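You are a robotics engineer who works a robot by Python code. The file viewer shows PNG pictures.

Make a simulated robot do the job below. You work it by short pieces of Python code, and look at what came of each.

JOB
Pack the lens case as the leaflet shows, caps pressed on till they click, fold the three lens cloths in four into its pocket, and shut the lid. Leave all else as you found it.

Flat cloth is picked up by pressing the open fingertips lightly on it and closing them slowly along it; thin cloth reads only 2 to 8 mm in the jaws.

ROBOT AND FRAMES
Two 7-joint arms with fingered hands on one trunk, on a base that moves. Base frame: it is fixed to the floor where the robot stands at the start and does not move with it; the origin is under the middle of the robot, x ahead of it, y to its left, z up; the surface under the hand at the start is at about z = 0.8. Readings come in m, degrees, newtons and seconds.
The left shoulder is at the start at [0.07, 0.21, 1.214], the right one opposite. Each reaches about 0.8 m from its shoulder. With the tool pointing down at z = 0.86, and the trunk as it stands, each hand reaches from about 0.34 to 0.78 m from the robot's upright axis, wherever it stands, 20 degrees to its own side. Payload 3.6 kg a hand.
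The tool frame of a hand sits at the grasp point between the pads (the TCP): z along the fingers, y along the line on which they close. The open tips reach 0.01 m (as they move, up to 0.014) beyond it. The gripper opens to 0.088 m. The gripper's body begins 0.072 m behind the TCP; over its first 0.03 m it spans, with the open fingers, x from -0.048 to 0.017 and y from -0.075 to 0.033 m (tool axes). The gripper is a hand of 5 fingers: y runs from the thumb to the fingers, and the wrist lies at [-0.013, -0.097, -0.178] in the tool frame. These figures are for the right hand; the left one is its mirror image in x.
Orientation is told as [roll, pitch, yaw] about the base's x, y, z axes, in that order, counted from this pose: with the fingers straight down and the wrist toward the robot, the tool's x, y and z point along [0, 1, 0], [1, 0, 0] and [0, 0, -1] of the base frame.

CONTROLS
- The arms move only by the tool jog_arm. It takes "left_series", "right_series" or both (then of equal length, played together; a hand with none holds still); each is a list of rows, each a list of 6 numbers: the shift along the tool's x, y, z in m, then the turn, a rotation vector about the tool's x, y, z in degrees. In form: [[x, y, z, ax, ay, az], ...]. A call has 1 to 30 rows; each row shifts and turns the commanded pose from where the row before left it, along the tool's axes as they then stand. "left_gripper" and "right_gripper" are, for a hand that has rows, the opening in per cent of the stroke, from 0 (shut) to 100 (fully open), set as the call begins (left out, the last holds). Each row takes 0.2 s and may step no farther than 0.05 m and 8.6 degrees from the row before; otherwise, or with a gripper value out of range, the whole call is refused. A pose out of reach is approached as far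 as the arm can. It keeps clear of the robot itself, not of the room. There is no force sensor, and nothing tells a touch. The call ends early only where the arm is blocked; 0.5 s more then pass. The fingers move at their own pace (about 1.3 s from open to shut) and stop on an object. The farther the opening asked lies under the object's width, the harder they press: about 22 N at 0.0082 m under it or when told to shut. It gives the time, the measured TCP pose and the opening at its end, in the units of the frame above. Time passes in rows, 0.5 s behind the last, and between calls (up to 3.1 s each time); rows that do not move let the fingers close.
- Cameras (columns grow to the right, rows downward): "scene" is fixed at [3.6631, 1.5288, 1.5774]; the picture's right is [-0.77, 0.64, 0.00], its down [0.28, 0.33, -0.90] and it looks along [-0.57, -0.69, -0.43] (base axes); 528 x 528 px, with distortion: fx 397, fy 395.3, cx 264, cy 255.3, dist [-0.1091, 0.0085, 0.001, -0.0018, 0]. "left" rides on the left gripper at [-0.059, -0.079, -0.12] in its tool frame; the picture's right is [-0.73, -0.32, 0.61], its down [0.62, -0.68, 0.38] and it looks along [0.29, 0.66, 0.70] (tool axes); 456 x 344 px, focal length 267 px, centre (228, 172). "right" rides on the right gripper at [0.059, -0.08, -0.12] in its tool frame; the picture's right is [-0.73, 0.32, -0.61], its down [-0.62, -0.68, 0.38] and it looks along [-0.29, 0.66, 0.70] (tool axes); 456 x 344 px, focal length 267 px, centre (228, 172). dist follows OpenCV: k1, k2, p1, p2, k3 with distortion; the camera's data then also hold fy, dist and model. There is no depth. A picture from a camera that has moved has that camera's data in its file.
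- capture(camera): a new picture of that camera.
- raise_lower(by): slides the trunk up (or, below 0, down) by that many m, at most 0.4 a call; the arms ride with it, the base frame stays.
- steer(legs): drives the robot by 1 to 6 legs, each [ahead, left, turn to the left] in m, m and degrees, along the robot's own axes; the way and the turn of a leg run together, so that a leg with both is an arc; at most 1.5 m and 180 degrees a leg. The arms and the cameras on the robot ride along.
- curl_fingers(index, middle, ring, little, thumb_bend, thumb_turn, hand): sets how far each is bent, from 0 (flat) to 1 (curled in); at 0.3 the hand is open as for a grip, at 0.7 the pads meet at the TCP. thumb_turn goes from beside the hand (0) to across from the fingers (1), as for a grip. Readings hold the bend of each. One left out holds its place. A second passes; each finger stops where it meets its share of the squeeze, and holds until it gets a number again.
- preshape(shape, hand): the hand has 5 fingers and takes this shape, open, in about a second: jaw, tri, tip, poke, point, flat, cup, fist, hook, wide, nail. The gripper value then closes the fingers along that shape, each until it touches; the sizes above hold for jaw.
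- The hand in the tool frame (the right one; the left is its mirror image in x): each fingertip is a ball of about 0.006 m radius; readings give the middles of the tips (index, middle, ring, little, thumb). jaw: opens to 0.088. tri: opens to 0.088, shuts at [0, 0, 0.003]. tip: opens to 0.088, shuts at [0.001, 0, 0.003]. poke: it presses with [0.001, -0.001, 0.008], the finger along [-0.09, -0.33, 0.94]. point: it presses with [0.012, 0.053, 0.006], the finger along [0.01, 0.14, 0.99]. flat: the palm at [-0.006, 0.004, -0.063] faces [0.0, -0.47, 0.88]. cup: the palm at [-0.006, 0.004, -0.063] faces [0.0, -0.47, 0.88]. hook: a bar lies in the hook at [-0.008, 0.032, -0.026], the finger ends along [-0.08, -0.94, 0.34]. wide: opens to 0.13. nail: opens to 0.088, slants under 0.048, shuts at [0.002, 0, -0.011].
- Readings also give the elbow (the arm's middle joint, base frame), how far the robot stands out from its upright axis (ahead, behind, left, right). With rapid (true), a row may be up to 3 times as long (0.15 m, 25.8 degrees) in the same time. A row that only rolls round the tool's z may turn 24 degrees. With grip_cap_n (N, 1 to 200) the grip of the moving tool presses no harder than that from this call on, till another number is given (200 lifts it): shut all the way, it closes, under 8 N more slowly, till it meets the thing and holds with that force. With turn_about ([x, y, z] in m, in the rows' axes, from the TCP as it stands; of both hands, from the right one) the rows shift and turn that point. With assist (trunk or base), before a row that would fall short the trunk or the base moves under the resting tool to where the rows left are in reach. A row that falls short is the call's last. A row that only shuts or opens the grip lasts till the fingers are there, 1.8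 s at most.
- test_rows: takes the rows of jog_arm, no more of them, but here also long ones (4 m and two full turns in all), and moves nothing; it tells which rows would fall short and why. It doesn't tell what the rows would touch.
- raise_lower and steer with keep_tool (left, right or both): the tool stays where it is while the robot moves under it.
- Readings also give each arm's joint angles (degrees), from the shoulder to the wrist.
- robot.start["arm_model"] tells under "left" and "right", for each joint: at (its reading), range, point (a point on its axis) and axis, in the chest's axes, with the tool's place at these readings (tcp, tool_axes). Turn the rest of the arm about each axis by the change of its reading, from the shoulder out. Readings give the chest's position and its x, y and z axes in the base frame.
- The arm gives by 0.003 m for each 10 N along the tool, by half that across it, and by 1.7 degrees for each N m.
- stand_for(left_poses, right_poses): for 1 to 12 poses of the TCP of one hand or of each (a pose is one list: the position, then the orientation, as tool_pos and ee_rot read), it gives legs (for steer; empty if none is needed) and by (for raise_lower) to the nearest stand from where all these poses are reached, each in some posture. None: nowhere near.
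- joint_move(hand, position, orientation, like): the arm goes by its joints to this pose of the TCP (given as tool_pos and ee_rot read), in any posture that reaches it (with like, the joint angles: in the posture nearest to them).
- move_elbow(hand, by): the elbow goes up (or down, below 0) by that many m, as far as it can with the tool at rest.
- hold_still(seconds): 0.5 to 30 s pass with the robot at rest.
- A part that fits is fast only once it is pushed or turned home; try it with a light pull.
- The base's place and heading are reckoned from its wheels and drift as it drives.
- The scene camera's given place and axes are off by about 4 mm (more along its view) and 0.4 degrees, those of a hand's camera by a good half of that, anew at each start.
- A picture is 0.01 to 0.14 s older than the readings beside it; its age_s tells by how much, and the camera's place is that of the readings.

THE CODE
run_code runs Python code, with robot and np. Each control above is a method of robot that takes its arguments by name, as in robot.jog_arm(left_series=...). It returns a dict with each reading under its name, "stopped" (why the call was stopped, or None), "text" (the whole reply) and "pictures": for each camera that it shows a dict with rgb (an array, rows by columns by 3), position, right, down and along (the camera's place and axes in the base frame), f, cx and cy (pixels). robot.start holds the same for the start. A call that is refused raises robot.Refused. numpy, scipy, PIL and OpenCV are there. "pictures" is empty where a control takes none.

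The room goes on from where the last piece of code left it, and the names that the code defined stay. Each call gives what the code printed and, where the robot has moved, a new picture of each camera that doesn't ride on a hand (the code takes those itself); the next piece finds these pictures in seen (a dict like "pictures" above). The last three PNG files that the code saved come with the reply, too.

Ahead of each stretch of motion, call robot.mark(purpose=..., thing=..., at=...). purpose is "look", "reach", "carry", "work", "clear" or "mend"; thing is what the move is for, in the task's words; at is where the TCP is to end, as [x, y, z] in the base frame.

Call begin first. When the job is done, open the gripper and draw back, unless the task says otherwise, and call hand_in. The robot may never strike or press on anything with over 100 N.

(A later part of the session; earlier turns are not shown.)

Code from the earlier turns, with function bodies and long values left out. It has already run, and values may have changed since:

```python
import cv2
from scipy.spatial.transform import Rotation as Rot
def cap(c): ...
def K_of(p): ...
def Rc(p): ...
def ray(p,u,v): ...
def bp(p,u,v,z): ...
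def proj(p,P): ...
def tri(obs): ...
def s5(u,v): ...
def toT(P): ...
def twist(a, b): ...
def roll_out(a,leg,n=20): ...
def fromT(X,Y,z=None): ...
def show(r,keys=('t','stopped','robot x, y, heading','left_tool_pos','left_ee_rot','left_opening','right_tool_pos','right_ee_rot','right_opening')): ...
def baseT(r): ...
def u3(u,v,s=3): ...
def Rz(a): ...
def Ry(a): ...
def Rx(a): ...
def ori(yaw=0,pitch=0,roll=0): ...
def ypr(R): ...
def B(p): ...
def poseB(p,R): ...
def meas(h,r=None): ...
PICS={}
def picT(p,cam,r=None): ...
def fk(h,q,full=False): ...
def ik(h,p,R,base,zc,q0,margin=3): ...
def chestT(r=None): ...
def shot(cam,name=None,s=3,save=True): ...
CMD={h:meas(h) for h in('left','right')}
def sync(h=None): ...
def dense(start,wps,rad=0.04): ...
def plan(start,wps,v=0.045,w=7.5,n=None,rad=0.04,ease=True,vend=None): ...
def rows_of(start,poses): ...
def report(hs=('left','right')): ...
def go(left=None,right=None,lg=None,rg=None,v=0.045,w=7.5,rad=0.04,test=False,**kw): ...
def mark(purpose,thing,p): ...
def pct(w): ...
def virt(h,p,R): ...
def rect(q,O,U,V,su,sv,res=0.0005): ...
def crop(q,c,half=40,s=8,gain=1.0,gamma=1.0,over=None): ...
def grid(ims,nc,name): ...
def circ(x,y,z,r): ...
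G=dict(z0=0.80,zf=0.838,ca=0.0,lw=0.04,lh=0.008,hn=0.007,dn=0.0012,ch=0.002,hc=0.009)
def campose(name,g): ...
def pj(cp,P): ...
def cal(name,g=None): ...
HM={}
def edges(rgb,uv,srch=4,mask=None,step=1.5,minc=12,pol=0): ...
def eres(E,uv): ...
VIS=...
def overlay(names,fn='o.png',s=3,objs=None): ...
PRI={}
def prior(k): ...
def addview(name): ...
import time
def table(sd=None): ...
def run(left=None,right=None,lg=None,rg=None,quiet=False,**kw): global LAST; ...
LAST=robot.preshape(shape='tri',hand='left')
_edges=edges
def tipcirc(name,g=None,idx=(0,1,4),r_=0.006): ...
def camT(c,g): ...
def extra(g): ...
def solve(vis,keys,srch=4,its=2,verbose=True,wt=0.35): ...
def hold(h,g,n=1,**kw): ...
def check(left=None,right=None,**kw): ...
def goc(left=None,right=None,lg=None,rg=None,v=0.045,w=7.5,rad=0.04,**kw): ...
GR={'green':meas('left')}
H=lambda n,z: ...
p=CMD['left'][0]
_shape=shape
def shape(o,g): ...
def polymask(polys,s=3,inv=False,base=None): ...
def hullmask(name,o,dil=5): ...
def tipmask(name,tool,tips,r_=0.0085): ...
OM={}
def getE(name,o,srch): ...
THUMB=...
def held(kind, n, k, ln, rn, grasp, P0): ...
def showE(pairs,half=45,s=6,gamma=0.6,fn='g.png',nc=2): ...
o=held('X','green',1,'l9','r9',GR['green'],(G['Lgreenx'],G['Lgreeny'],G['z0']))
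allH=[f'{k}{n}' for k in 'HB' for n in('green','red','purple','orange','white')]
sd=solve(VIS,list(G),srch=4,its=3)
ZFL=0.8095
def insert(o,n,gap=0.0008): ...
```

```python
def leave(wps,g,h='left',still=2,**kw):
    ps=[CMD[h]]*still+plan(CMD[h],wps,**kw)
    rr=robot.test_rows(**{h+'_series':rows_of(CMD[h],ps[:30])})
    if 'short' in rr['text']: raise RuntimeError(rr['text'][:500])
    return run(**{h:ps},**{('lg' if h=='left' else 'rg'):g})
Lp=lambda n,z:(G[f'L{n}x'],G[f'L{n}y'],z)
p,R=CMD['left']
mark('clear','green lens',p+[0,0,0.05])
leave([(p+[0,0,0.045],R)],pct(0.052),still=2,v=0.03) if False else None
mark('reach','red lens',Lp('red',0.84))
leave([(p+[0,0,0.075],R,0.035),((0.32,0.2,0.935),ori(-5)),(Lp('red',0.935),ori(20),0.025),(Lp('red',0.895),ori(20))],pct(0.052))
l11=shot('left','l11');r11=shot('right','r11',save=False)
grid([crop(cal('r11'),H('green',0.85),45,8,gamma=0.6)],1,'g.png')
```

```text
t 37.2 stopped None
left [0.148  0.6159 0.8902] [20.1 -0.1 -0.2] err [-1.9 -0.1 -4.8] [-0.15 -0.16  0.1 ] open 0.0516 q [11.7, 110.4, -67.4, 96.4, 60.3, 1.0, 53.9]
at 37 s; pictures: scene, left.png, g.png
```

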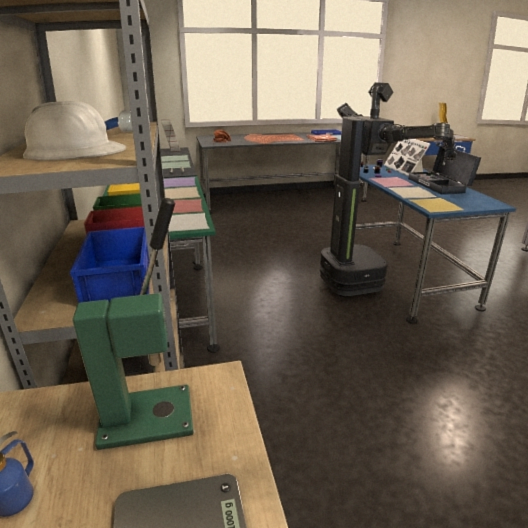

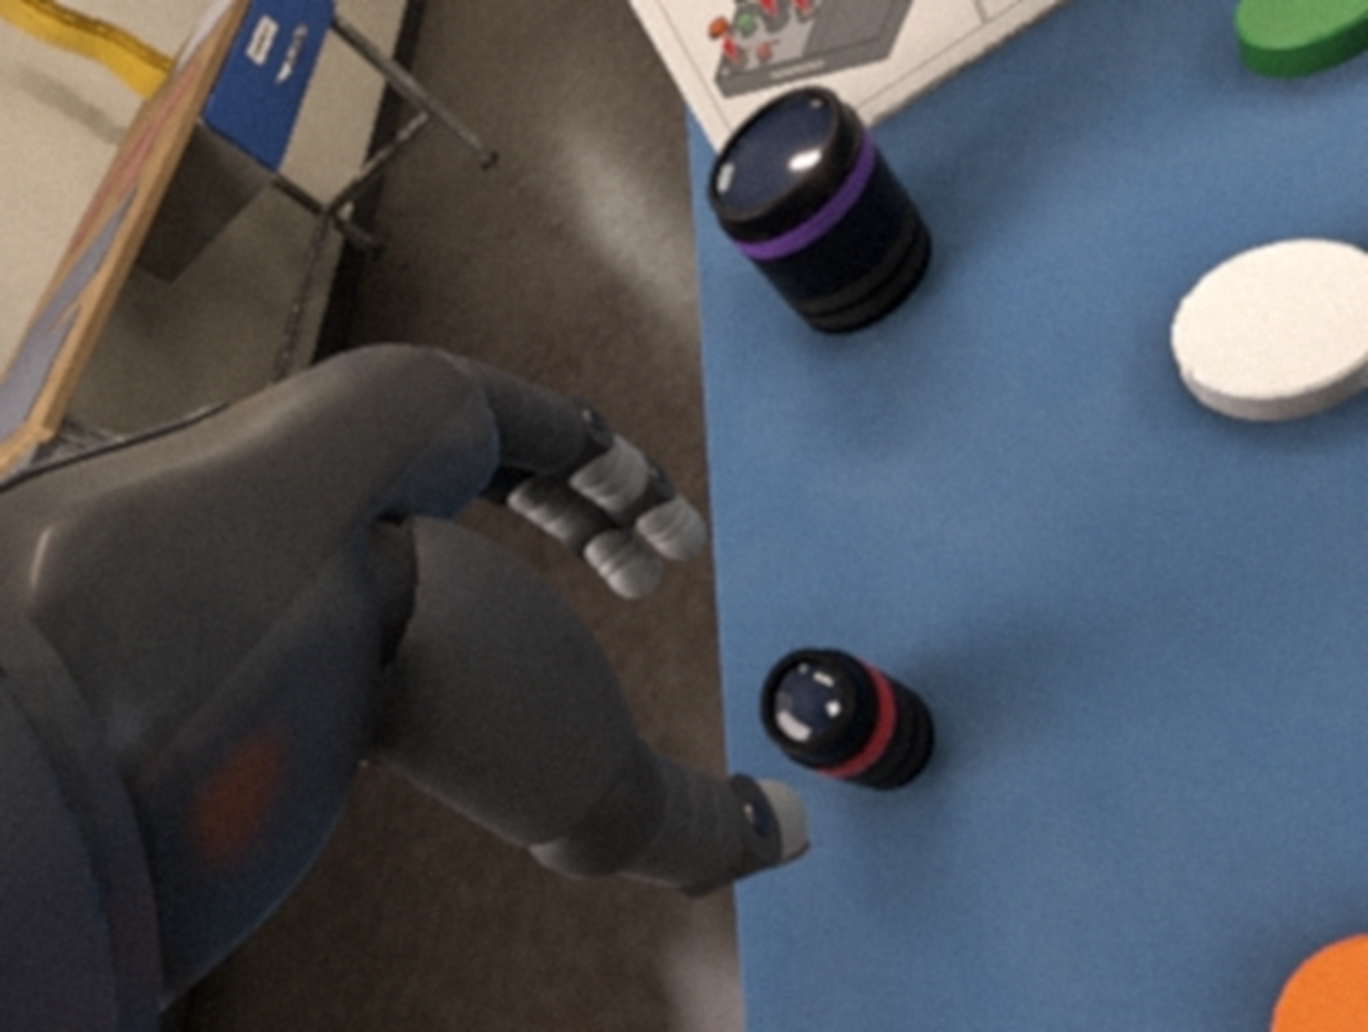

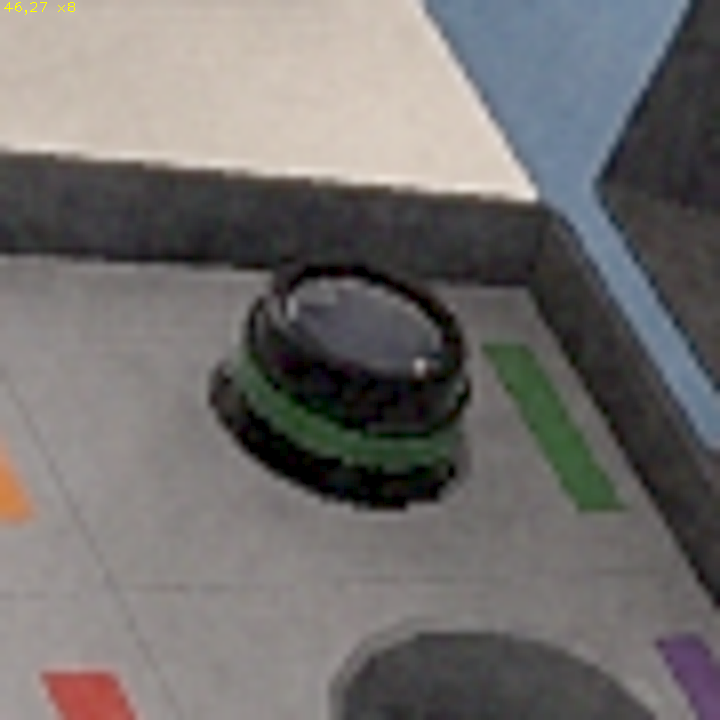

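```python
THUMB50=[(0,480),(200,410),(330,335),(450,330),(610,400),(720,510),(715,560),(640,610),(610,600),(660,745),(760,760),(820,810),(810,865),(710,905),(550,885),(380,775),(300,880),(180,1000),(165,1032),(0,1032)]
def addpic(name,objs,poly=THUMB50):
    addview(name);VIS[name]=objs
    if PICS[name]['cam']=='left': PICS[name]['mask']=cv2.dilate(polymask([poly]),np.ones((3,3),np.uint8))
addpic('l11',['Lred','Lpurple','Cwhite','Cgreen','Corange'])
PRI['dn']=(0.002,0.002);PRI['hn']=(0.007,0.003)
t0=time.time();sd=solve(VIS,list(G),srch=5,its=3,verbose=False);print(time.time()-t0);table(sd)
showE([('l11',['Lred']),('l11',['Lpurple']),('l11',['Cwhite']),('l11',['Cgreen'])],half=50)
print(PICS['l11']['position'],shot('left',save=False)['position'])
```

```text
16.906590223312378
L green x=226.1(0.6) y=296.6(0.5) r=17.6(0.1) h=47.2(0.6)
L red x=150.7(0.7) y=616.3(0.8) r=14.6(0.2) h=43.0(0.9)
L purple x=316.2(1.0) y=591.6(0.8) r=26.5(0.2) h=62.7(0.5)
L orange x=170.4(0.6) y=376.2(0.6) r=23.3(0.2) h=56.8(0.9)
L white x=82.1(0.8) y=407.2(0.8) r=20.3(0.4) h=52.0(1.8)
C green x=314.3(0.8) y=450.6(0.7) r=18.4(0.3)
C red x=289.1(0.8) y=382.1(0.7) r=15.4(0.3)
C purple x=119.9(1.5) y=271.1(0.7) r=26.8(1.1)
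C orange x=69.4(1.0) y=527.6(0.9) r=24.8(0.5)
C white x=221.8(0.7) y=495.1(0.6) r=21.7(0.2)
H green x=474.3(0.6) y=105.6(0.5) r=18.9(0.1)
H red x=372.6(0.5) y=33.0(0.5) r=16.1(0.1)
H purple x=472.4(0.6) y=30.8(0.5) r=28.3(0.1)
H orange x=374.5(0.6) y=108.1(0.5) r=25.0(0.3)
H white x=470.7(0.6) y=-44.1(0.5) r=22.2(0.1)
{'z0': 801.97, 'zf': 835.66, 'ca': -25.52, 'lw': 43.99, 'lh': 9.87, 'hn': 7.72, 'dn': 2.01, 'ch': 2.04, 'hc': 10.35, 'left0': -3.87, 'left1': -4.34, 'left2': -1.04, 'left3': 3.29, 'left4': 0.99, 'left5': 2.6, 'right0': -2.99, 'right1': -0.08, 'right2': -2.86, 'right3': 3.91, 'right4': 4.76, 'right5': -3.72, 'b2_0': -1.83, 'b2_1': -1.88, 'b2_2': 0.16, 'b2_3': 0.31, 'b2_4': 0.06, 'b2_5': 1.61, 'Xgreen1x': 473.15, 'Xgreen1y': 103.41, 'Xgreen1z': 871.89, 'Xgreen1a': -0.91, 'Xgreen1b': 0.8}
[0.0937 0.5343 1.0112] [0.0937 0.5343 1.0112]
at 37 s; pictures: g.png
```

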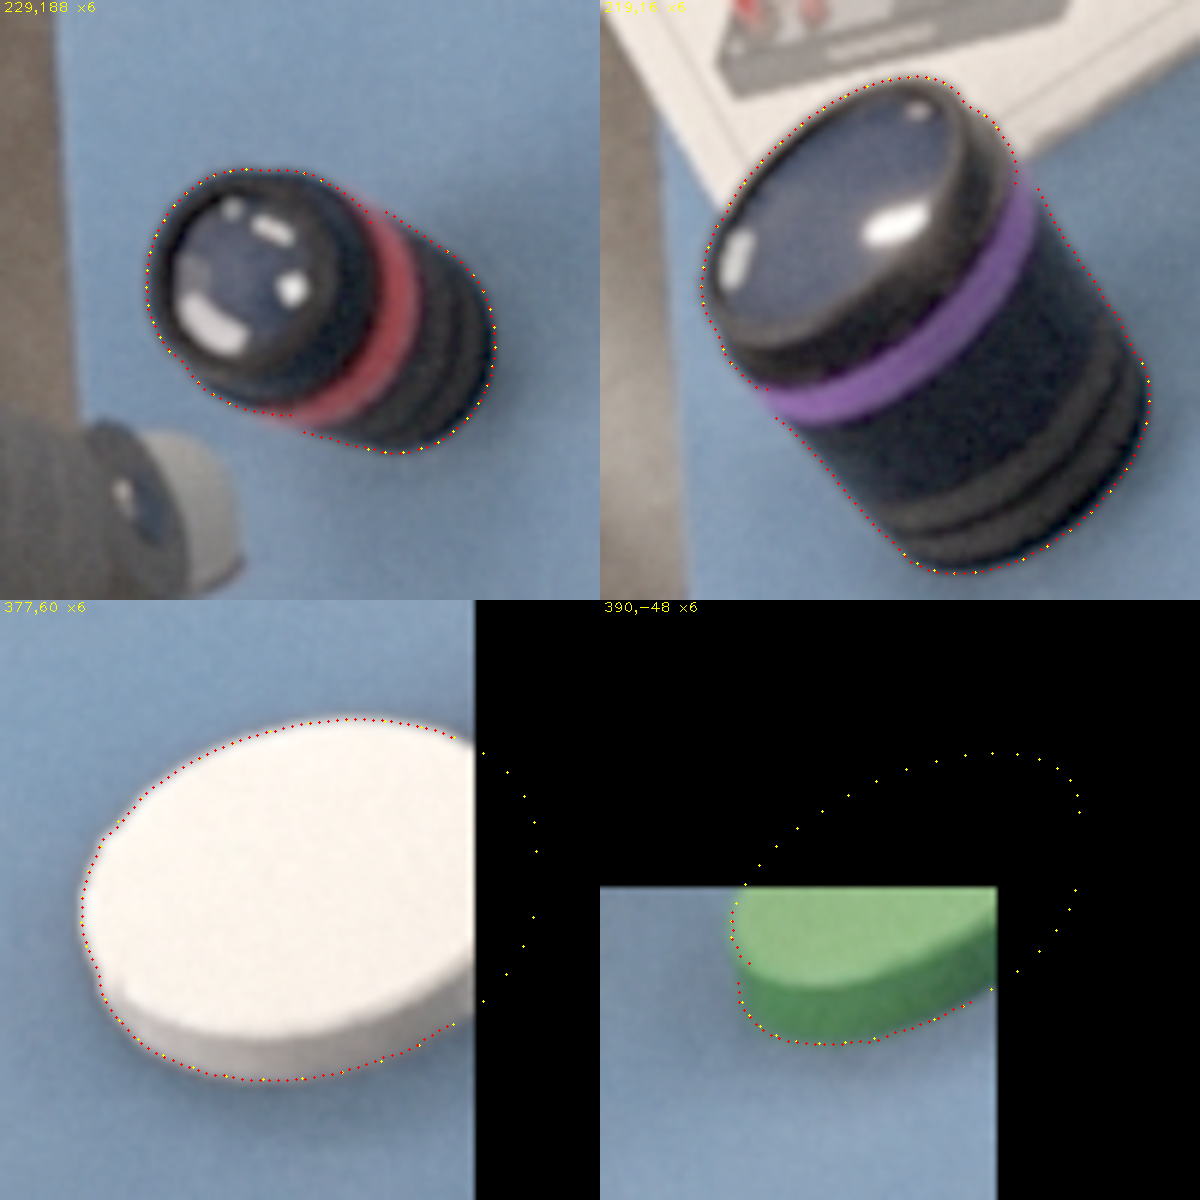

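```python
def grip_lens(n,yaw,depth=0.010):
    sync('left')
    zg=G['z0']+G[f'L{n}h']-depth+0.003
    goc(left=[(Lp(n,zg),ori(yaw))],v=0.03)
    hold('left',0,grip_cap_n=12)
    print(LAST['left_fingertips']);GR[n]=meas('left')
    if not abs(LAST['left_opening']-(2*G[f'L{n}r']-0.006))<0.006: raise RuntimeError('odd grip')
    return zg
zg=grip_lens('red',20)
l12=shot('left','l12',save=False)
mark('carry','red lens',H('red',0.847))
sync('left');p=CMD['left'][0]
goc(left=[((p[0],p[1],0.93),ori(20)),(H('red',0.93),ori(-20),0.025),(H('red',0.905),ori(-20))])
print(LAST['left_fingertips'])
l13=shot('left','l13');r13=shot('right','r13')
```

```text
t 38.1 stopped None
left [0.1503 0.6155 0.8383] [20.2 -0.1 -0.2] err [-0.4 -0.7  0.3] [-0.15 -0.16  0.2 ] open 0.0516 q [31.8, 100.9, -84.4, 90.6, 53.9, -2.4, 53.1]
t 40.4 stopped None
left [0.1502 0.6163 0.8381] [20.2 -0.1 -0.2] err [-0.5  0.   0.1] [-0.15 -0.16  0.2 ] open 0.0238 q [31.7, 100.9, -84.3, 90.5, 53.9, -2.4, 53.0]
[[-0.0068, 0.0162, 0.0031], [0.0066, 0.0166, 0.0032], [0.0208, -0.0059, -0.0516], [0.0296, -0.0068, -0.056], [-0.0006, -0.0193, 0.0014]]
t 45.4 stopped None
left [0.3717 0.032  0.9052] [-20.1  -0.1   0.1] err [-0.9 -0.9  0.2] [ 0.06 -0.13 -0.1 ] open 0.0237 q [57.5, 29.2, -72.3, 100.6, 35.0, -69.6, 49.1]
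[[-0.0068, 0.0162, 0.0031], [0.0066, 0.0166, 0.0032], [0.0208, -0.005, -0.0558], [0.0303, -0.0046, -0.0588], [-0.0019, -0.0193, 0.0023]]
at 45 s; pictures: scene, left.png, right.png
```

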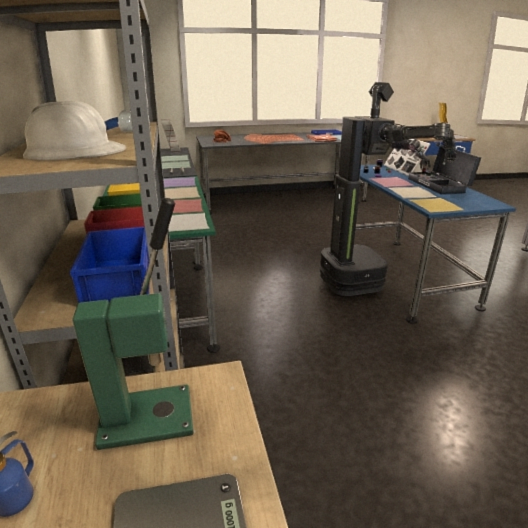

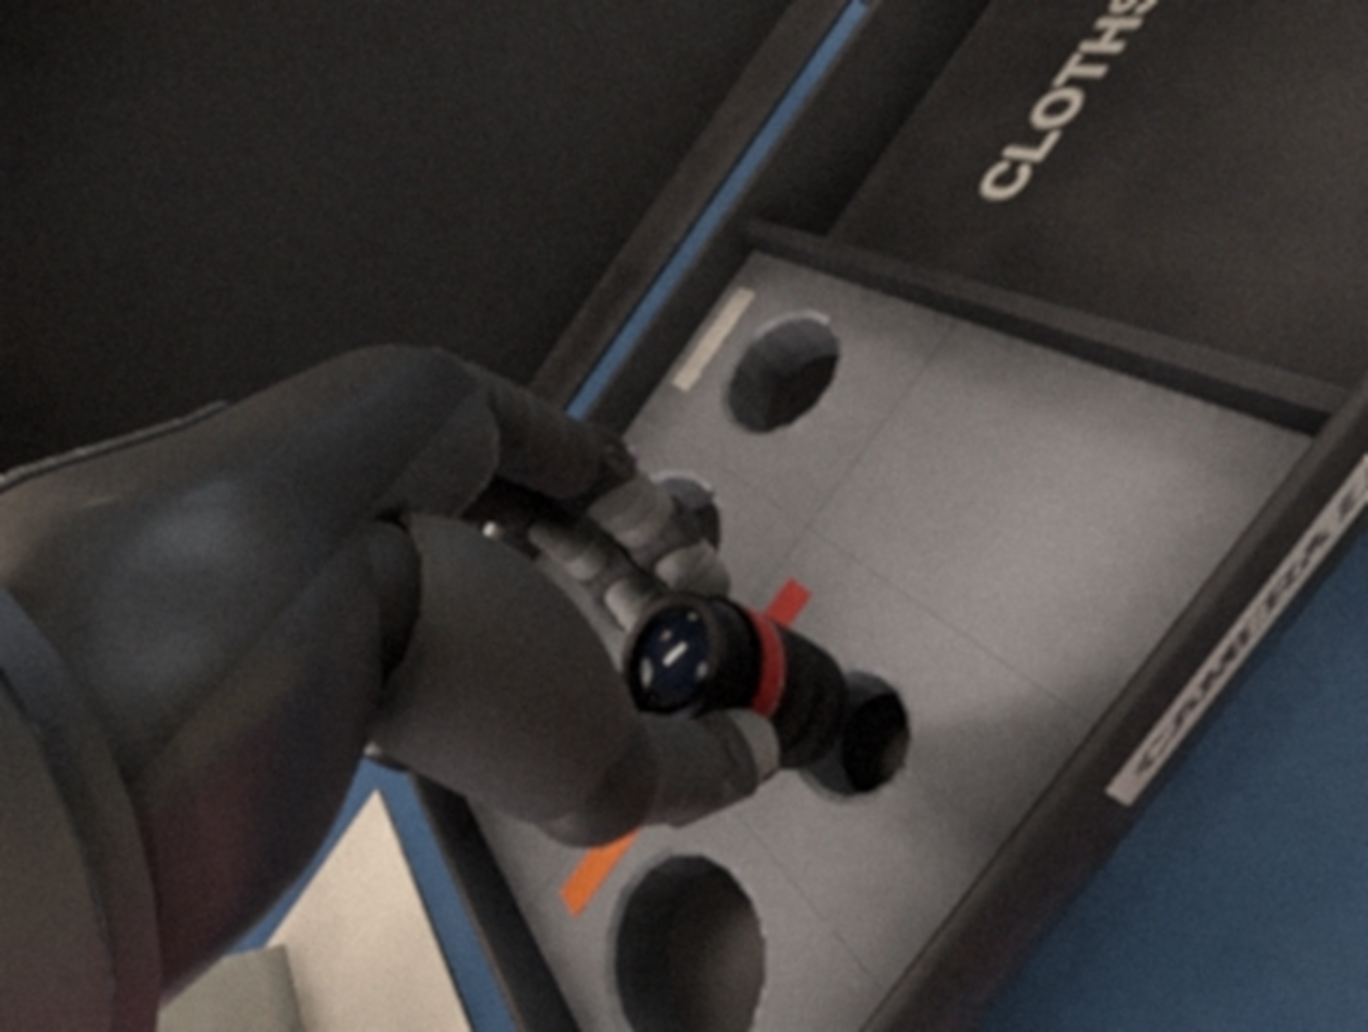

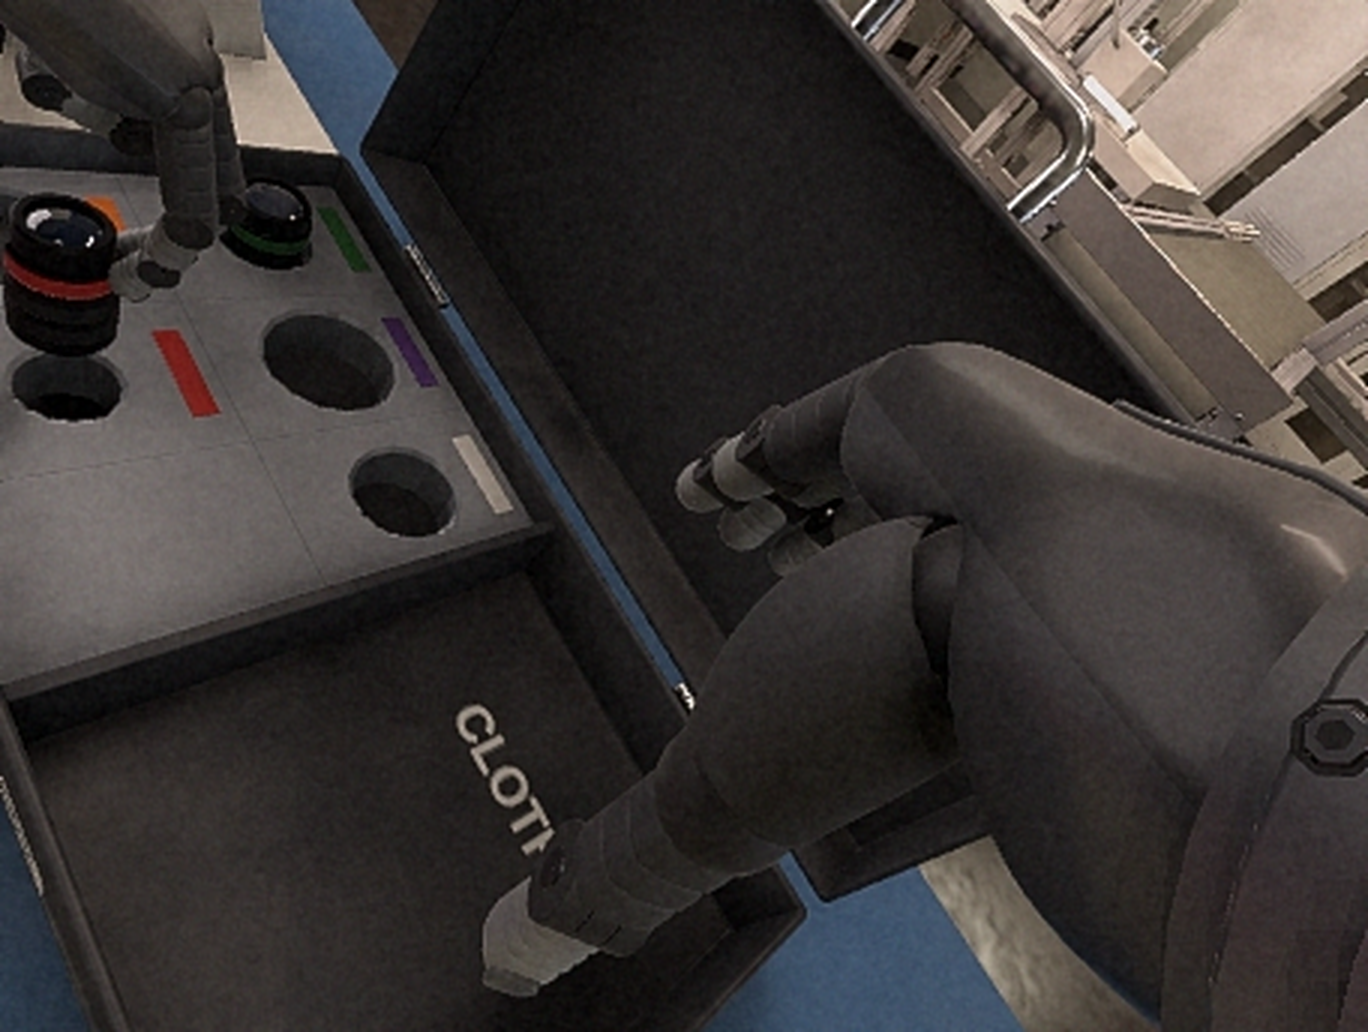

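```python
def local(o,ln,rn,lobj,robj,srch=4,more=[]):
    vis={ln:[o]+lobj}
    if rn: vis[rn]=[o]+robj
    keys=[o+s for s in 'xyzab']+[f'v{n}_{i}' for n in vis for i in range(6)]+more
    sd=solve(vis,keys,srch=srch,its=3)
    print(o,[round(G[o+s]*1000,1) for s in 'xyz'],np.degrees([G[o+'a'],G[o+'b']]).round(1),'sd',[round(float(sd[o+s])*1000,1) for s in 'xyzab'])
    for n in vis: print(n,[round(G[f'v{n}_{i}']*1000,2) for i in range(6)])
    return vis
o=held('X','red',1,'l13','r13',GR['red'],Lp('red',G['z0']))
vis=local(o,'l13','r13',['Hred','Horange','Hwhite','Bwhite','Bred','Borange'],['Hred','Hpurple','Hwhite','Bred','Bgreen','Bpurple','Bwhite'],more=['Horangex','Horangey','Horanger'])
print(H('red',0),H('orange',0),G['Horanger'])
showE([('l13',[o,'Hred']),('r13',[o,'Hred'])],half=60)
```

```text
expected Xred1 [0.3722 0.0318 0.8691] [ 0.2817 -0.1031]
l13 Xred1:52/0.22 Hred:49/0.36 Horange:75/0.13 Hwhite:78/0.30 Bwhite:54/0.24 Bred:13/0.10 Borange:19/0.09
r13 Xred1:63/0.13 Hred:43/0.14 Hpurple:80/0.13 Hwhite:66/0.18 Bred:46/0.07 Bgreen:33/0.11 Bpurple:36/0.10 Bwhite:39/0.07
Xred1 [369.9, 31.9, 869.6] [0.2 0.6] sd [0.3, 0.3, 0.4, 8.8, 11.6]
l13 [-0.32, -0.54, 0.16, -0.9, -0.02, -0.15]
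r13 [0.14, 0.03, -0.03, 0.04, -0.5, 0.11]
(0.3725843078297227, 0.03295333869963858, 0) (0.37412163830269435, 0.10826362212746313, 0) 0.02497618681203154
at 45 s; pictures: g.png
```

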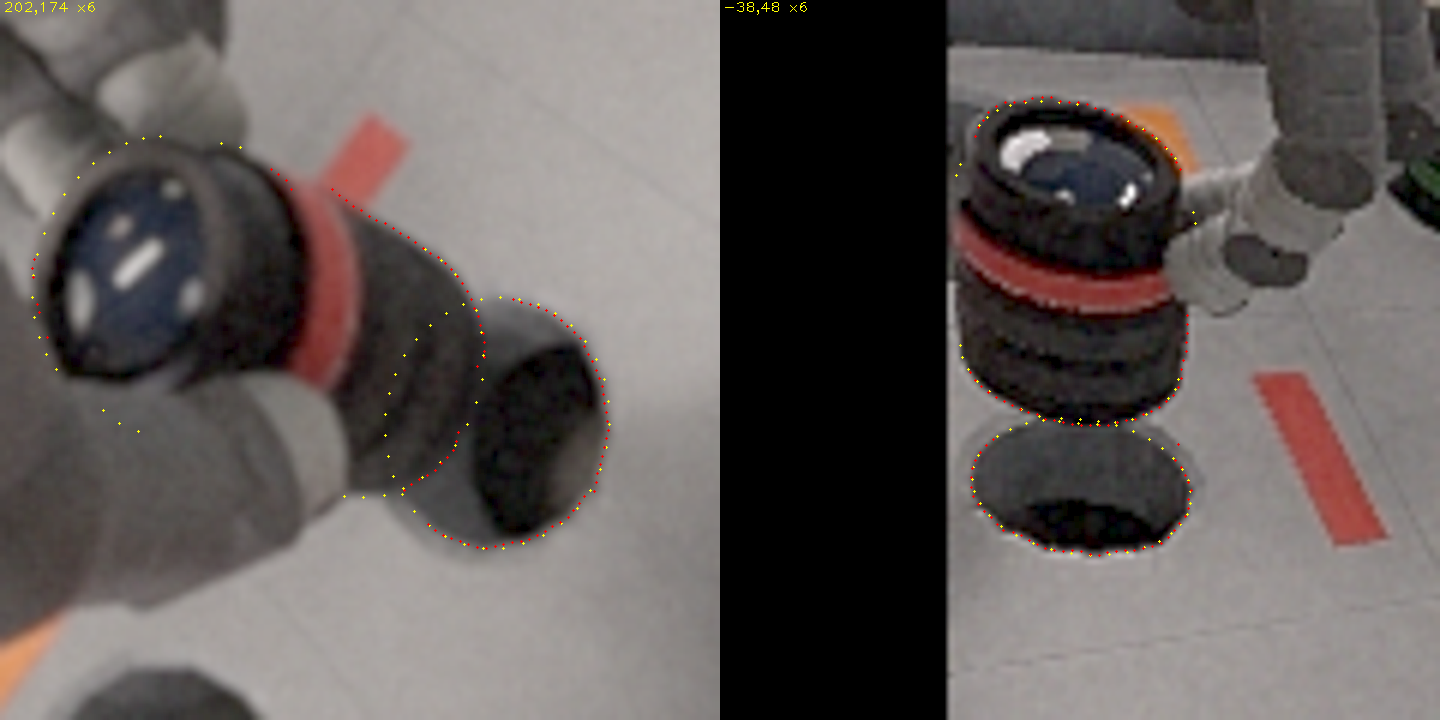

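```python
insert(o,'red',gap=0.0012)
print(LAST['left_fingertips'])
l14=shot('left','l14',save=False);r14=shot('right','r14',save=False)
grid([crop(cal('l14'),H('red',0.845),50,6,gamma=0.6),crop(cal('r14'),H('red',0.845),50,6,gamma=0.6)],2,'g.png')
```

```text
corr [2.648  1.0761 0.    ] 0.058895541421027466
t 47.2 stopped None
left [0.3751 0.033  0.847 ] [-20.1  -0.2   0.1] err [ 0.8 -0.1  0.7] [-0.03 -0.09  0.  ] open 0.0237 q [52.4, 27.4, -74.1, 93.8, 29.9, -62.3, 48.6]
[[-0.0068, 0.0162, 0.0031], [0.0066, 0.0166, 0.0032], [0.0208, -0.005, -0.0558], [0.0303, -0.0046, -0.0588], [-0.0019, -0.0193, 0.0023]]
at 47 s; pictures: scene, g.png
```

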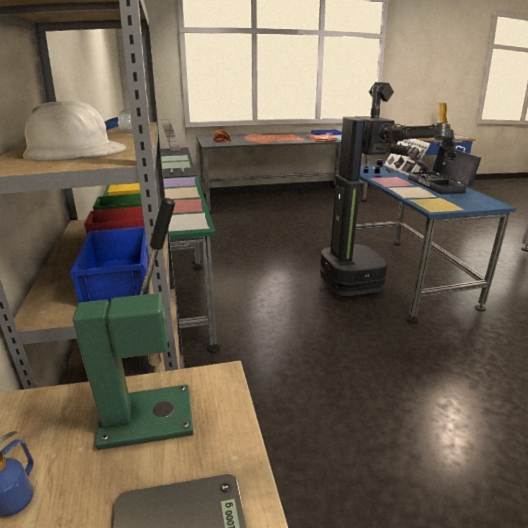

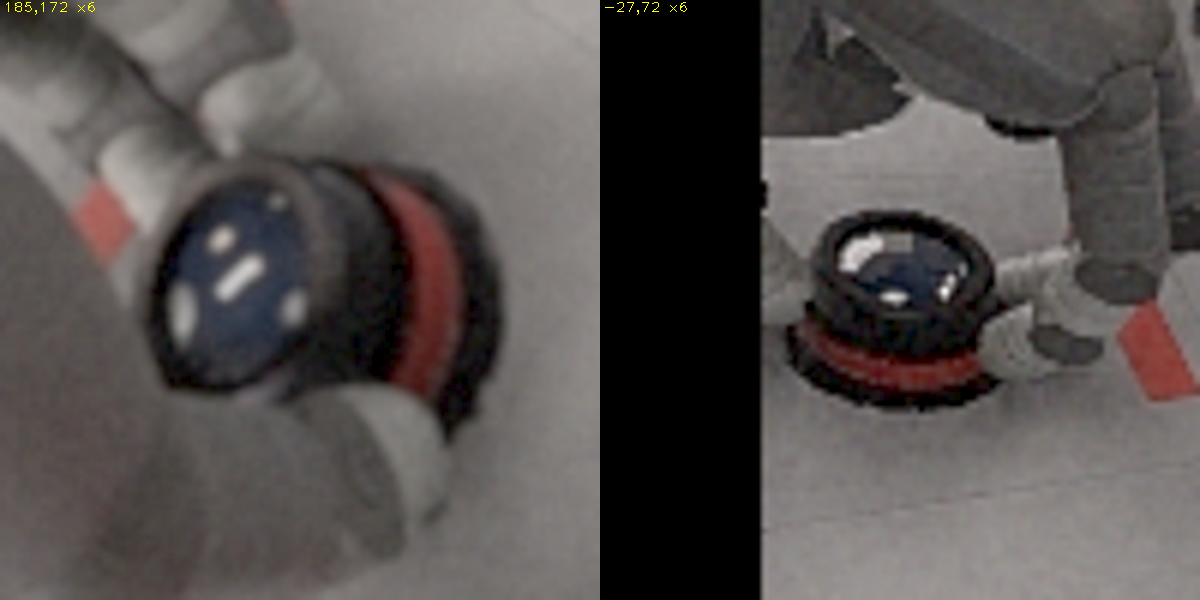

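```python
def release(thing,w,up=0.035,h='left'):
    sync(h);p,R=CMD[h]
    mark('clear',thing,p+[0,0,up])
    leave([(p+[0,0,up],R)],pct(w),h=h,still=1,v=0.03)
release('red lens',0.041)
mark('reach','purple lens',Lp('purple',0.858))
p,R=CMD['left']
goc(left=[(p+[-0.02,0.02,0.05],R,0.03),((0.27,0.33,0.945),ori(0),0.15),(Lp('purple',0.945),ori(25),0.025),(Lp('purple',0.91),ori(25))],lg=pct(0.076))
l15=shot('left','l15');r15=shot('right','r15',save=False)
grid([crop(cal('r15'),H('red',0.85),70,5,gamma=0.6)],1,'g.png')
```

```text
t 49.2 stopped None
left [0.375  0.0333 0.8811] [-20.1  -0.1   0.1] err [-0.2  0.4 -0.9] [ 0.03  0.09 -0.  ] open 0.041 q [56.1, 28.7, -73.9, 97.7, 33.2, -66.1, 49.2]
t 53.1 stopped None
left [0.3156 0.5933 0.9085] [24.8  0.5  0. ] err [-0.5  1.7 -1.5] [-0.21  0.45 -0.2 ] open 0.0755 q [42.6, 82.8, -59.6, 78.5, 69.9, -38.8, 29.8]
at 53 s; pictures: scene, left.png, g.png
```

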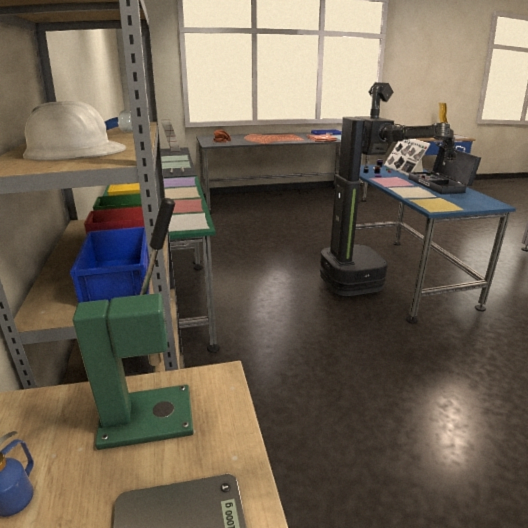

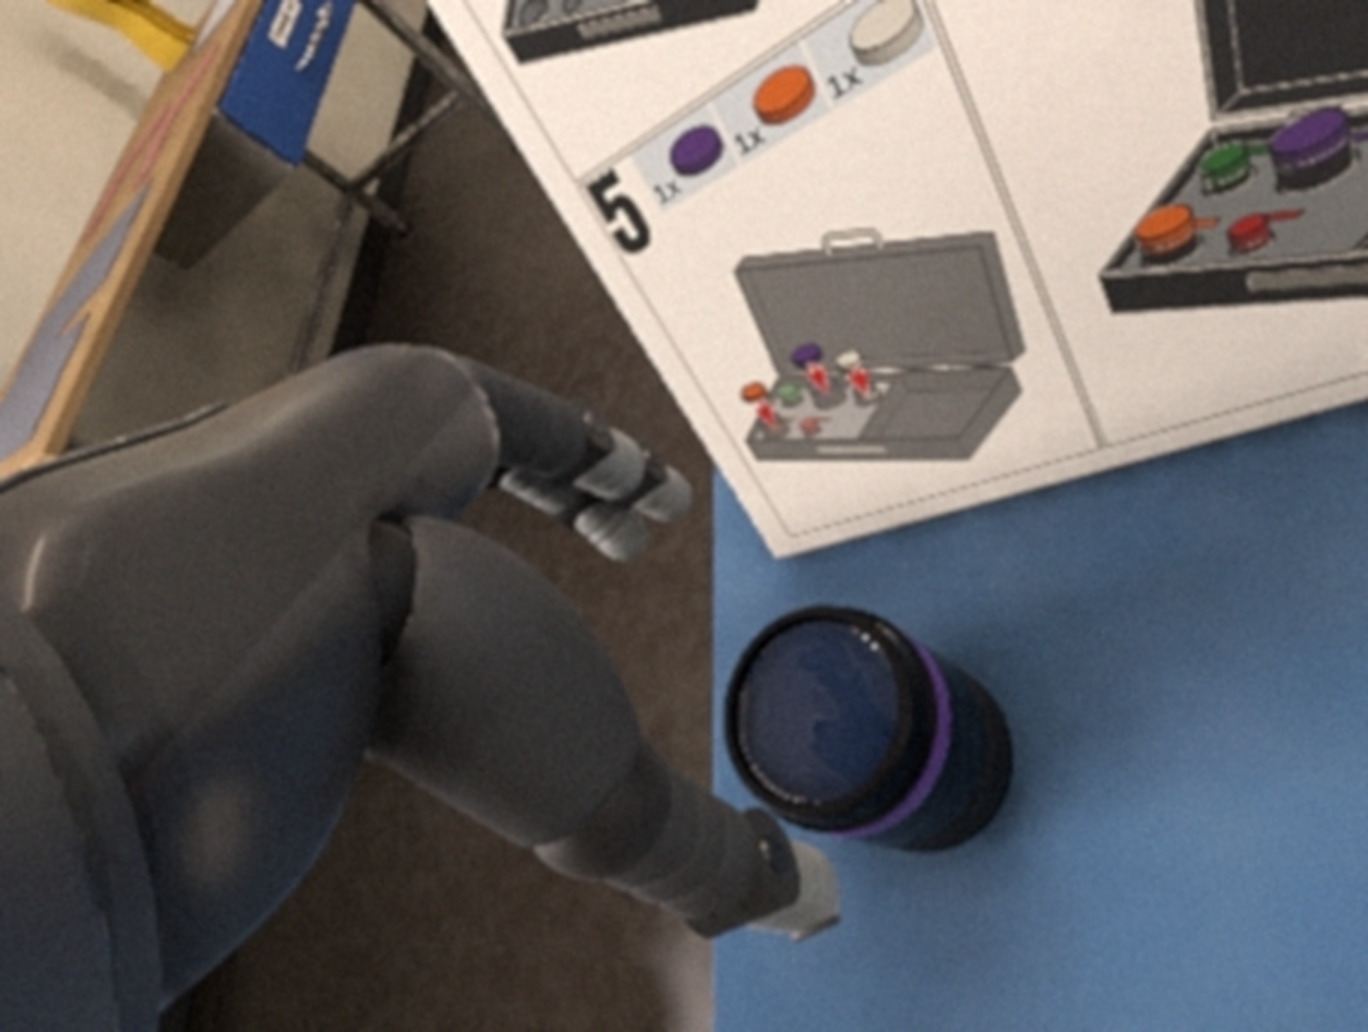

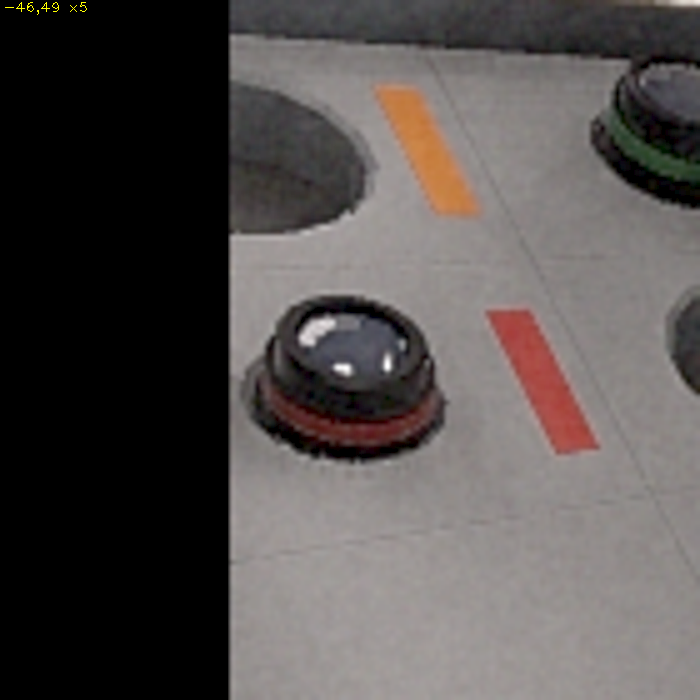

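```python
THUMB76=[(0,480),(200,410),(330,335),(450,330),(610,400),(705,480),(690,530),(640,575),(590,570),(660,745),(770,795),(845,870),(850,930),(800,950),(700,945),(550,875),(380,775),(300,880),(180,1000),(165,1032),(0,1032)]
def refine(name,objs,poly,others=(),extra_keys=()):
    addpic(name,objs,poly)
    vis={n:[o for o in VIS[n] if o in objs] for n in VIS};vis={n:v for n,v in vis.items() if v}
    keys=[o+s for o in objs for s in 'xyrh' if o+s in G]+[f'v{name}_{i}' for i in range(6)]+list(extra_keys)
    sd=solve(vis,keys,srch=5,its=3)
    print({k:(round(G[k]*1000,1),round(float(sd[k])*1000,1)) for k in keys})
refine('l15',['Lpurple'],THUMB76)
def grip_lens(n,yaw,depth=0.010,f=12):
    sync('left')
    zg=G['z0']+G[f'L{n}h']-depth+0.003
    goc(left=[(Lp(n,zg),ori(yaw))],v=0.03)
    hold('left',0,grip_cap_n=f)
    print(LAST['left_fingertips']);GR[n]=meas('left')
    if not abs(LAST['left_opening']-(2*G[f'L{n}r']-0.005))<0.006: raise RuntimeError('odd grip')
    return zg
zg=grip_lens('purple',25,0.015,15)
l16=shot('left','l16',save=False)
mark('carry','purple lens',H('purple',0.861))
sync('left');p=CMD['left'][0]
goc(left=[((p[0]-0.005,p[1]-0.01,0.94),ori(25)),((0.33,0.22,0.945),ori(-5),0.12),(H('purple',0.945),ori(-25),0.02),(H('purple',0.925),ori(-25))])
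print(LAST['left_fingertips'])
l17=shot('left','l17');r17=shot('right','r17')
```

```text
l2 Lpurple:68/0.28
l11 Lpurple:155/0.14
l15 Lpurple:161/0.14
{'Lpurplex': (316.0, 0.3), 'Lpurpley': (591.6, 0.1), 'Lpurpler': (26.6, 0.1), 'Lpurpleh': (62.8, 0.3), 'vl15_0': (0.4, 0.3), 'vl15_1': (0.0, 0.3), 'vl15_2': (-0.2, 0.3), 'vl15_3': (-0.0, 0.9), 'vl15_4': (-0.6, 0.9), 'vl15_5': (-0.2, 1.0)}
t 54.8 stopped None
left [0.3171 0.5907 0.8529] [25.3 -0.2  0.1] err [ 1.1 -0.9  0.2] [ 0.18 -0.14  0.3 ] open 0.0755 q [43.1, 78.2, -67.6, 73.4, 65.8, -30.9, 34.7]
t 56.7 stopped None
left [0.3175 0.5907 0.8526] [25.3 -0.1  0.1] err [ 1.5 -0.9 -0.1] [ 0.13 -0.05  0.3 ] open 0.0542 q [43.1, 78.2, -67.6, 73.4, 65.7, -30.9, 34.7]
[[-0.008, 0.0297, 0.0037], [0.0066, 0.0314, 0.0026], [0.0201, -0.006, -0.0472], [0.0297, -0.0061, -0.0517], [-0.0004, -0.0351, 0.0033]]
Traceback (most recent call last):
  File "code32", line 18, in <module>
    zg=grip_lens('purple',25,0.015,15)
  File "code32", line 16, in grip_lens
    if not abs(LAST['left_opening']-(2*G[f'L{n}r']-0.005))<0.006: raise RuntimeError('odd grip')
                                                                  ^^^^^^^^^^^^^^^^^^^^^^^^^^^^^^
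RuntimeError: odd grip
at 57 s; pictures: scene
```

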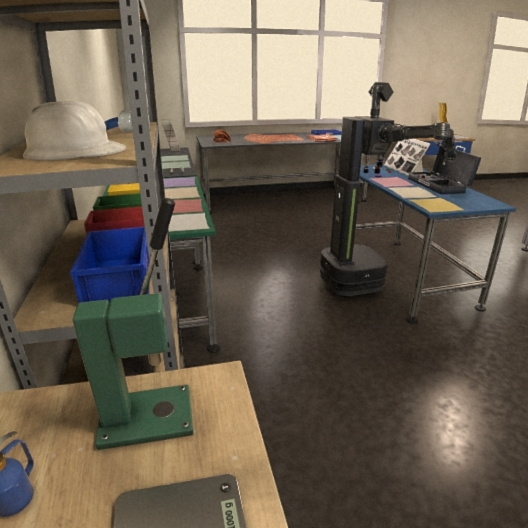

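```python
def grip_lens(n,yaw,depth=0.010,f=12):
    sync('left')
    zg=G['z0']+G[f'L{n}h']-depth+0.003
    goc(left=[(Lp(n,zg),ori(yaw))],v=0.03)
    hold('left',0,grip_cap_n=f)
    print(LAST['left_fingertips']);GR[n]=meas('left')
    if not abs(LAST['left_opening']-(2*G[f'L{n}r']-0.002))<0.007: raise RuntimeError('odd grip')
    return zg
l16=shot('left','l16',save=False)
mark('carry','purple lens',H('purple',0.861))
sync('left');p=CMD['left'][0]
goc(left=[((p[0]-0.003,p[1]-0.003,0.94),ori(25)),((0.33,0.22,0.945),ori(-5),0.12),(H('purple',0.945),ori(-25),0.02),(H('purple',0.925),ori(-25))])
print(LAST['left_fingertips'])
l17=shot('left','l17');r17=shot('right','r17')
```

```text
t 60.8 stopped None
left [0.471  0.0282 0.9261] [-25.1   0.    0.2] err [-1.4 -2.6  1.1] [ 0.18 -0.08 -0.1 ] open 0.0439 q [65.5, 19.1, -69.6, 72.6, 48.2, -59.9, 27.1]
[[-0.0082, 0.0274, 0.0031], [0.0064, 0.0279, 0.0034], [0.0215, -0.0039, -0.0548], [0.0316, -0.0035, -0.0582], [0.0002, -0.031, 0.0034]]
at 61 s; pictures: scene, left.png, right.png
```

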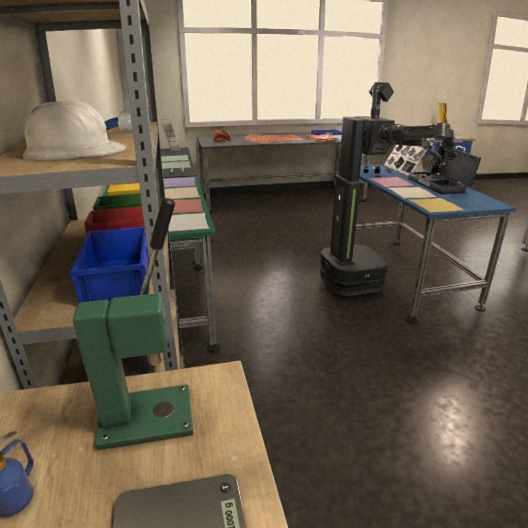

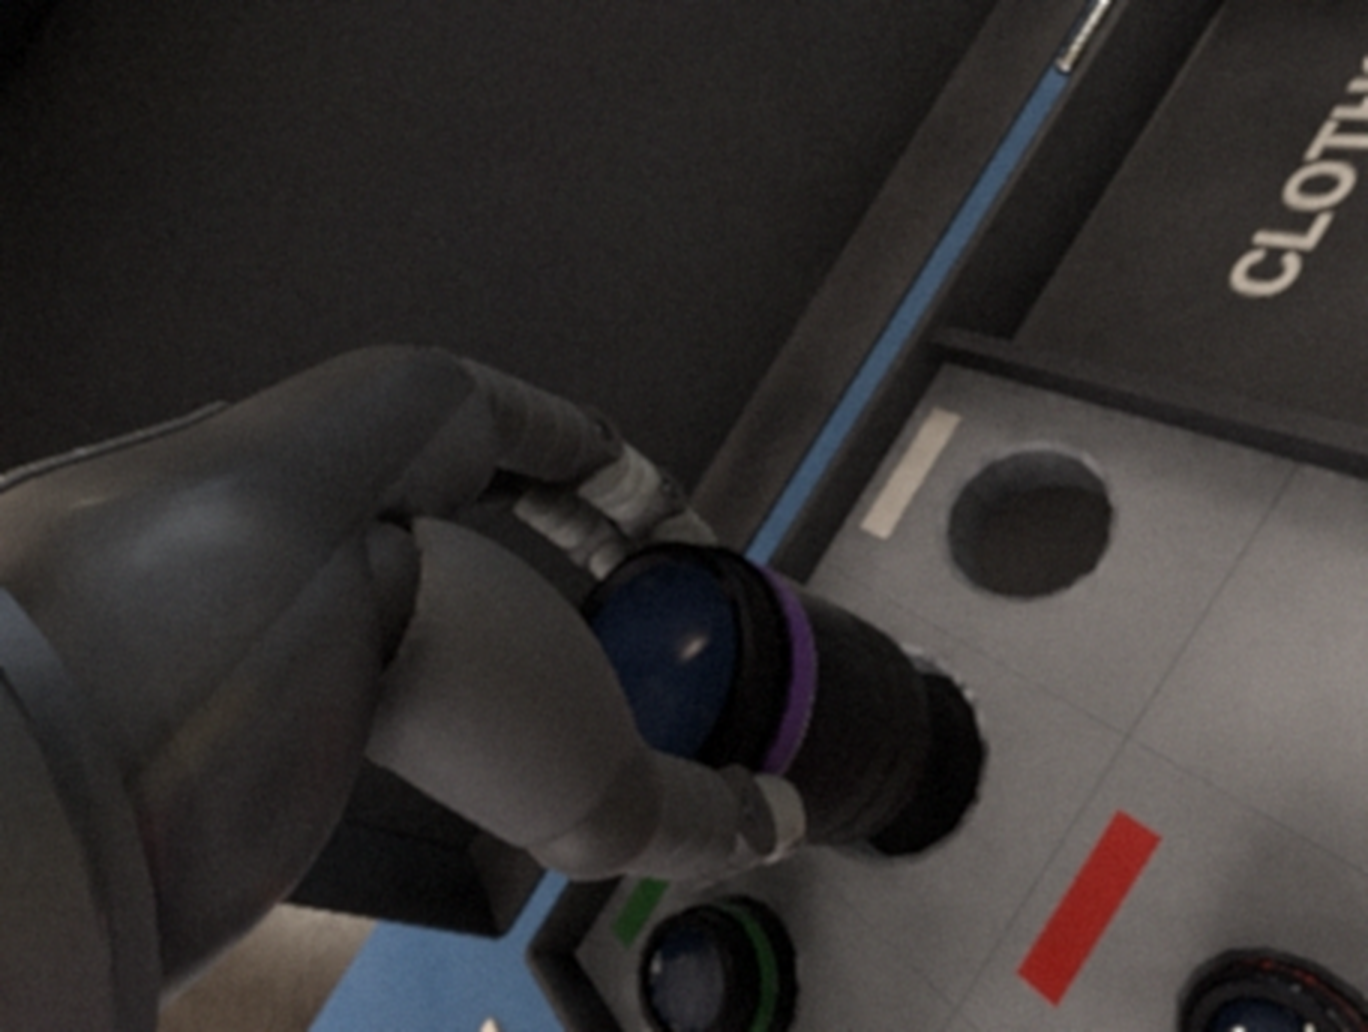

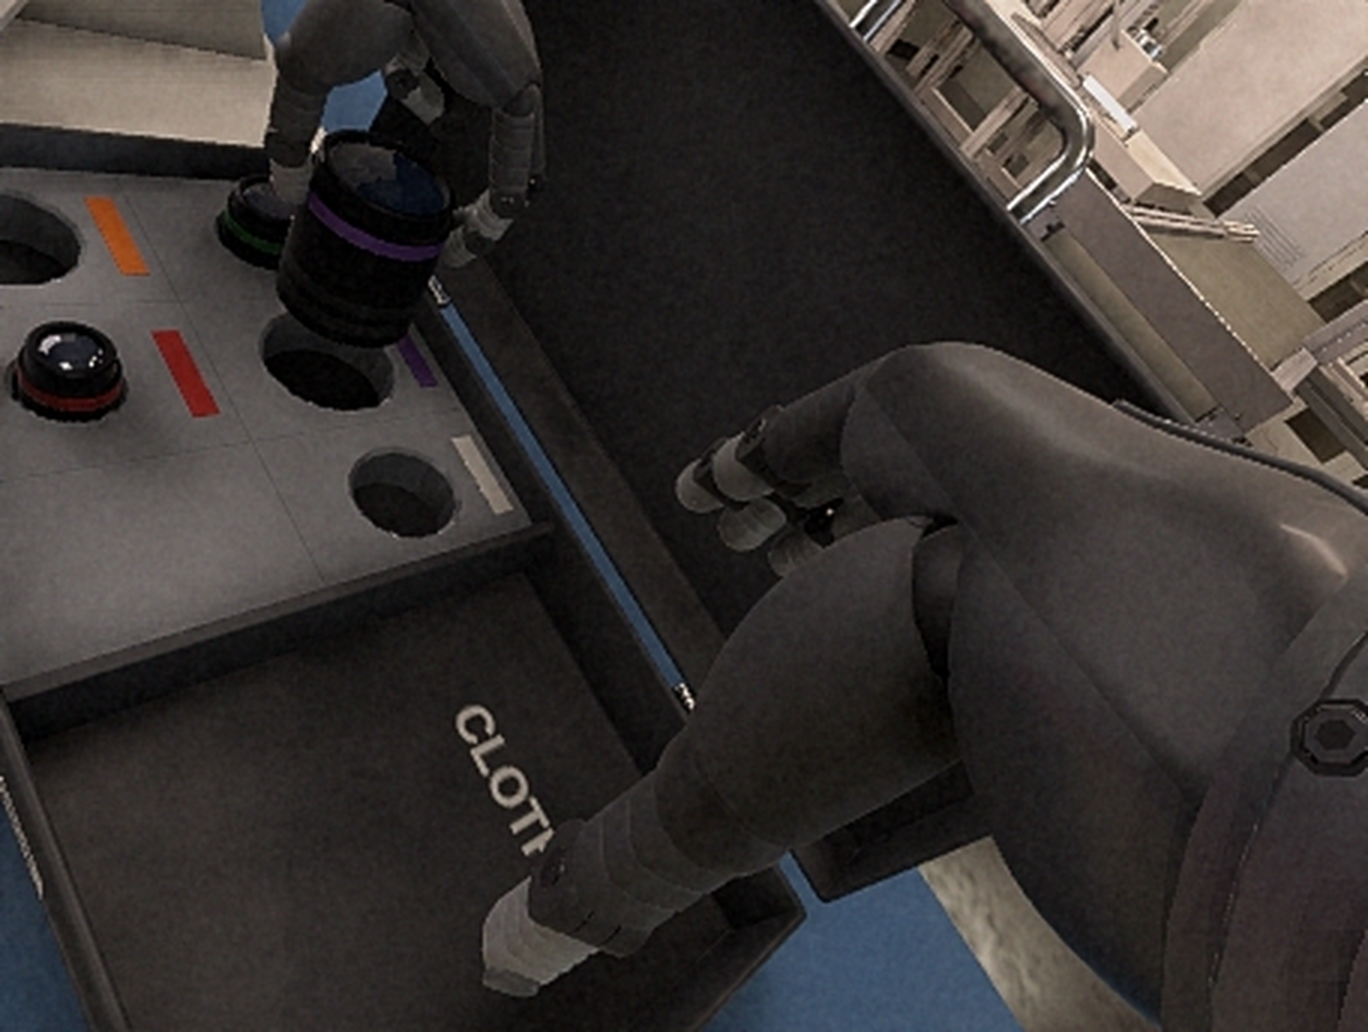

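```python
THUMB28=THUMB
THUMB44=[(0,480),(200,410),(330,335),(450,330),(610,405),(710,500),(725,540),(660,535),(610,570),(590,610),(650,735),(770,762),(815,810),(805,862),(700,900),(570,892),(380,775),(300,880),(180,1000),(165,1032),(0,1032)]
THUMB=THUMB44
o=held('X','purple',1,'l17','r17',GR['purple'],Lp('purple',G['z0']))
vis=local(o,'l17','r17',['Hpurple','Hwhite','Bwhite','Bred'],['Hpurple','Hwhite','Horange','Bred','Borange','Bwhite'],srch=5)
print(H('purple',0))
showE([('l17',[o,'Hpurple']),('r17',[o,'Hpurple'])],half=70,s=5)
```

```text
expected Xpurple1 [0.4707 0.03   0.8755] [0.133  0.0481]
l17 Xpurple1:61/0.46 Hpurple:68/0.75 Hwhite:110/0.22 Bwhite:67/0.21 Bred:103/0.16
r17 Xpurple1:101/0.22 Hpurple:51/0.20 Hwhite:66/0.13 Horange:39/0.15 Bred:46/0.14 Borange:42/0.16 Bwhite:39/0.06
Xpurple1 [468.3, 29.8, 874.8] [-1.7  1.5] sd [0.4, 0.3, 0.4, 5.6, 10.7]
l17 [-0.0, -0.7, 0.12, -0.93, 0.06, -0.04]
r17 [0.01, 0.12, 0.02, 0.05, -0.25, 0.34]
(0.47243052628848275, 0.030831893219094745, 0)
at 61 s; pictures: g.png
```

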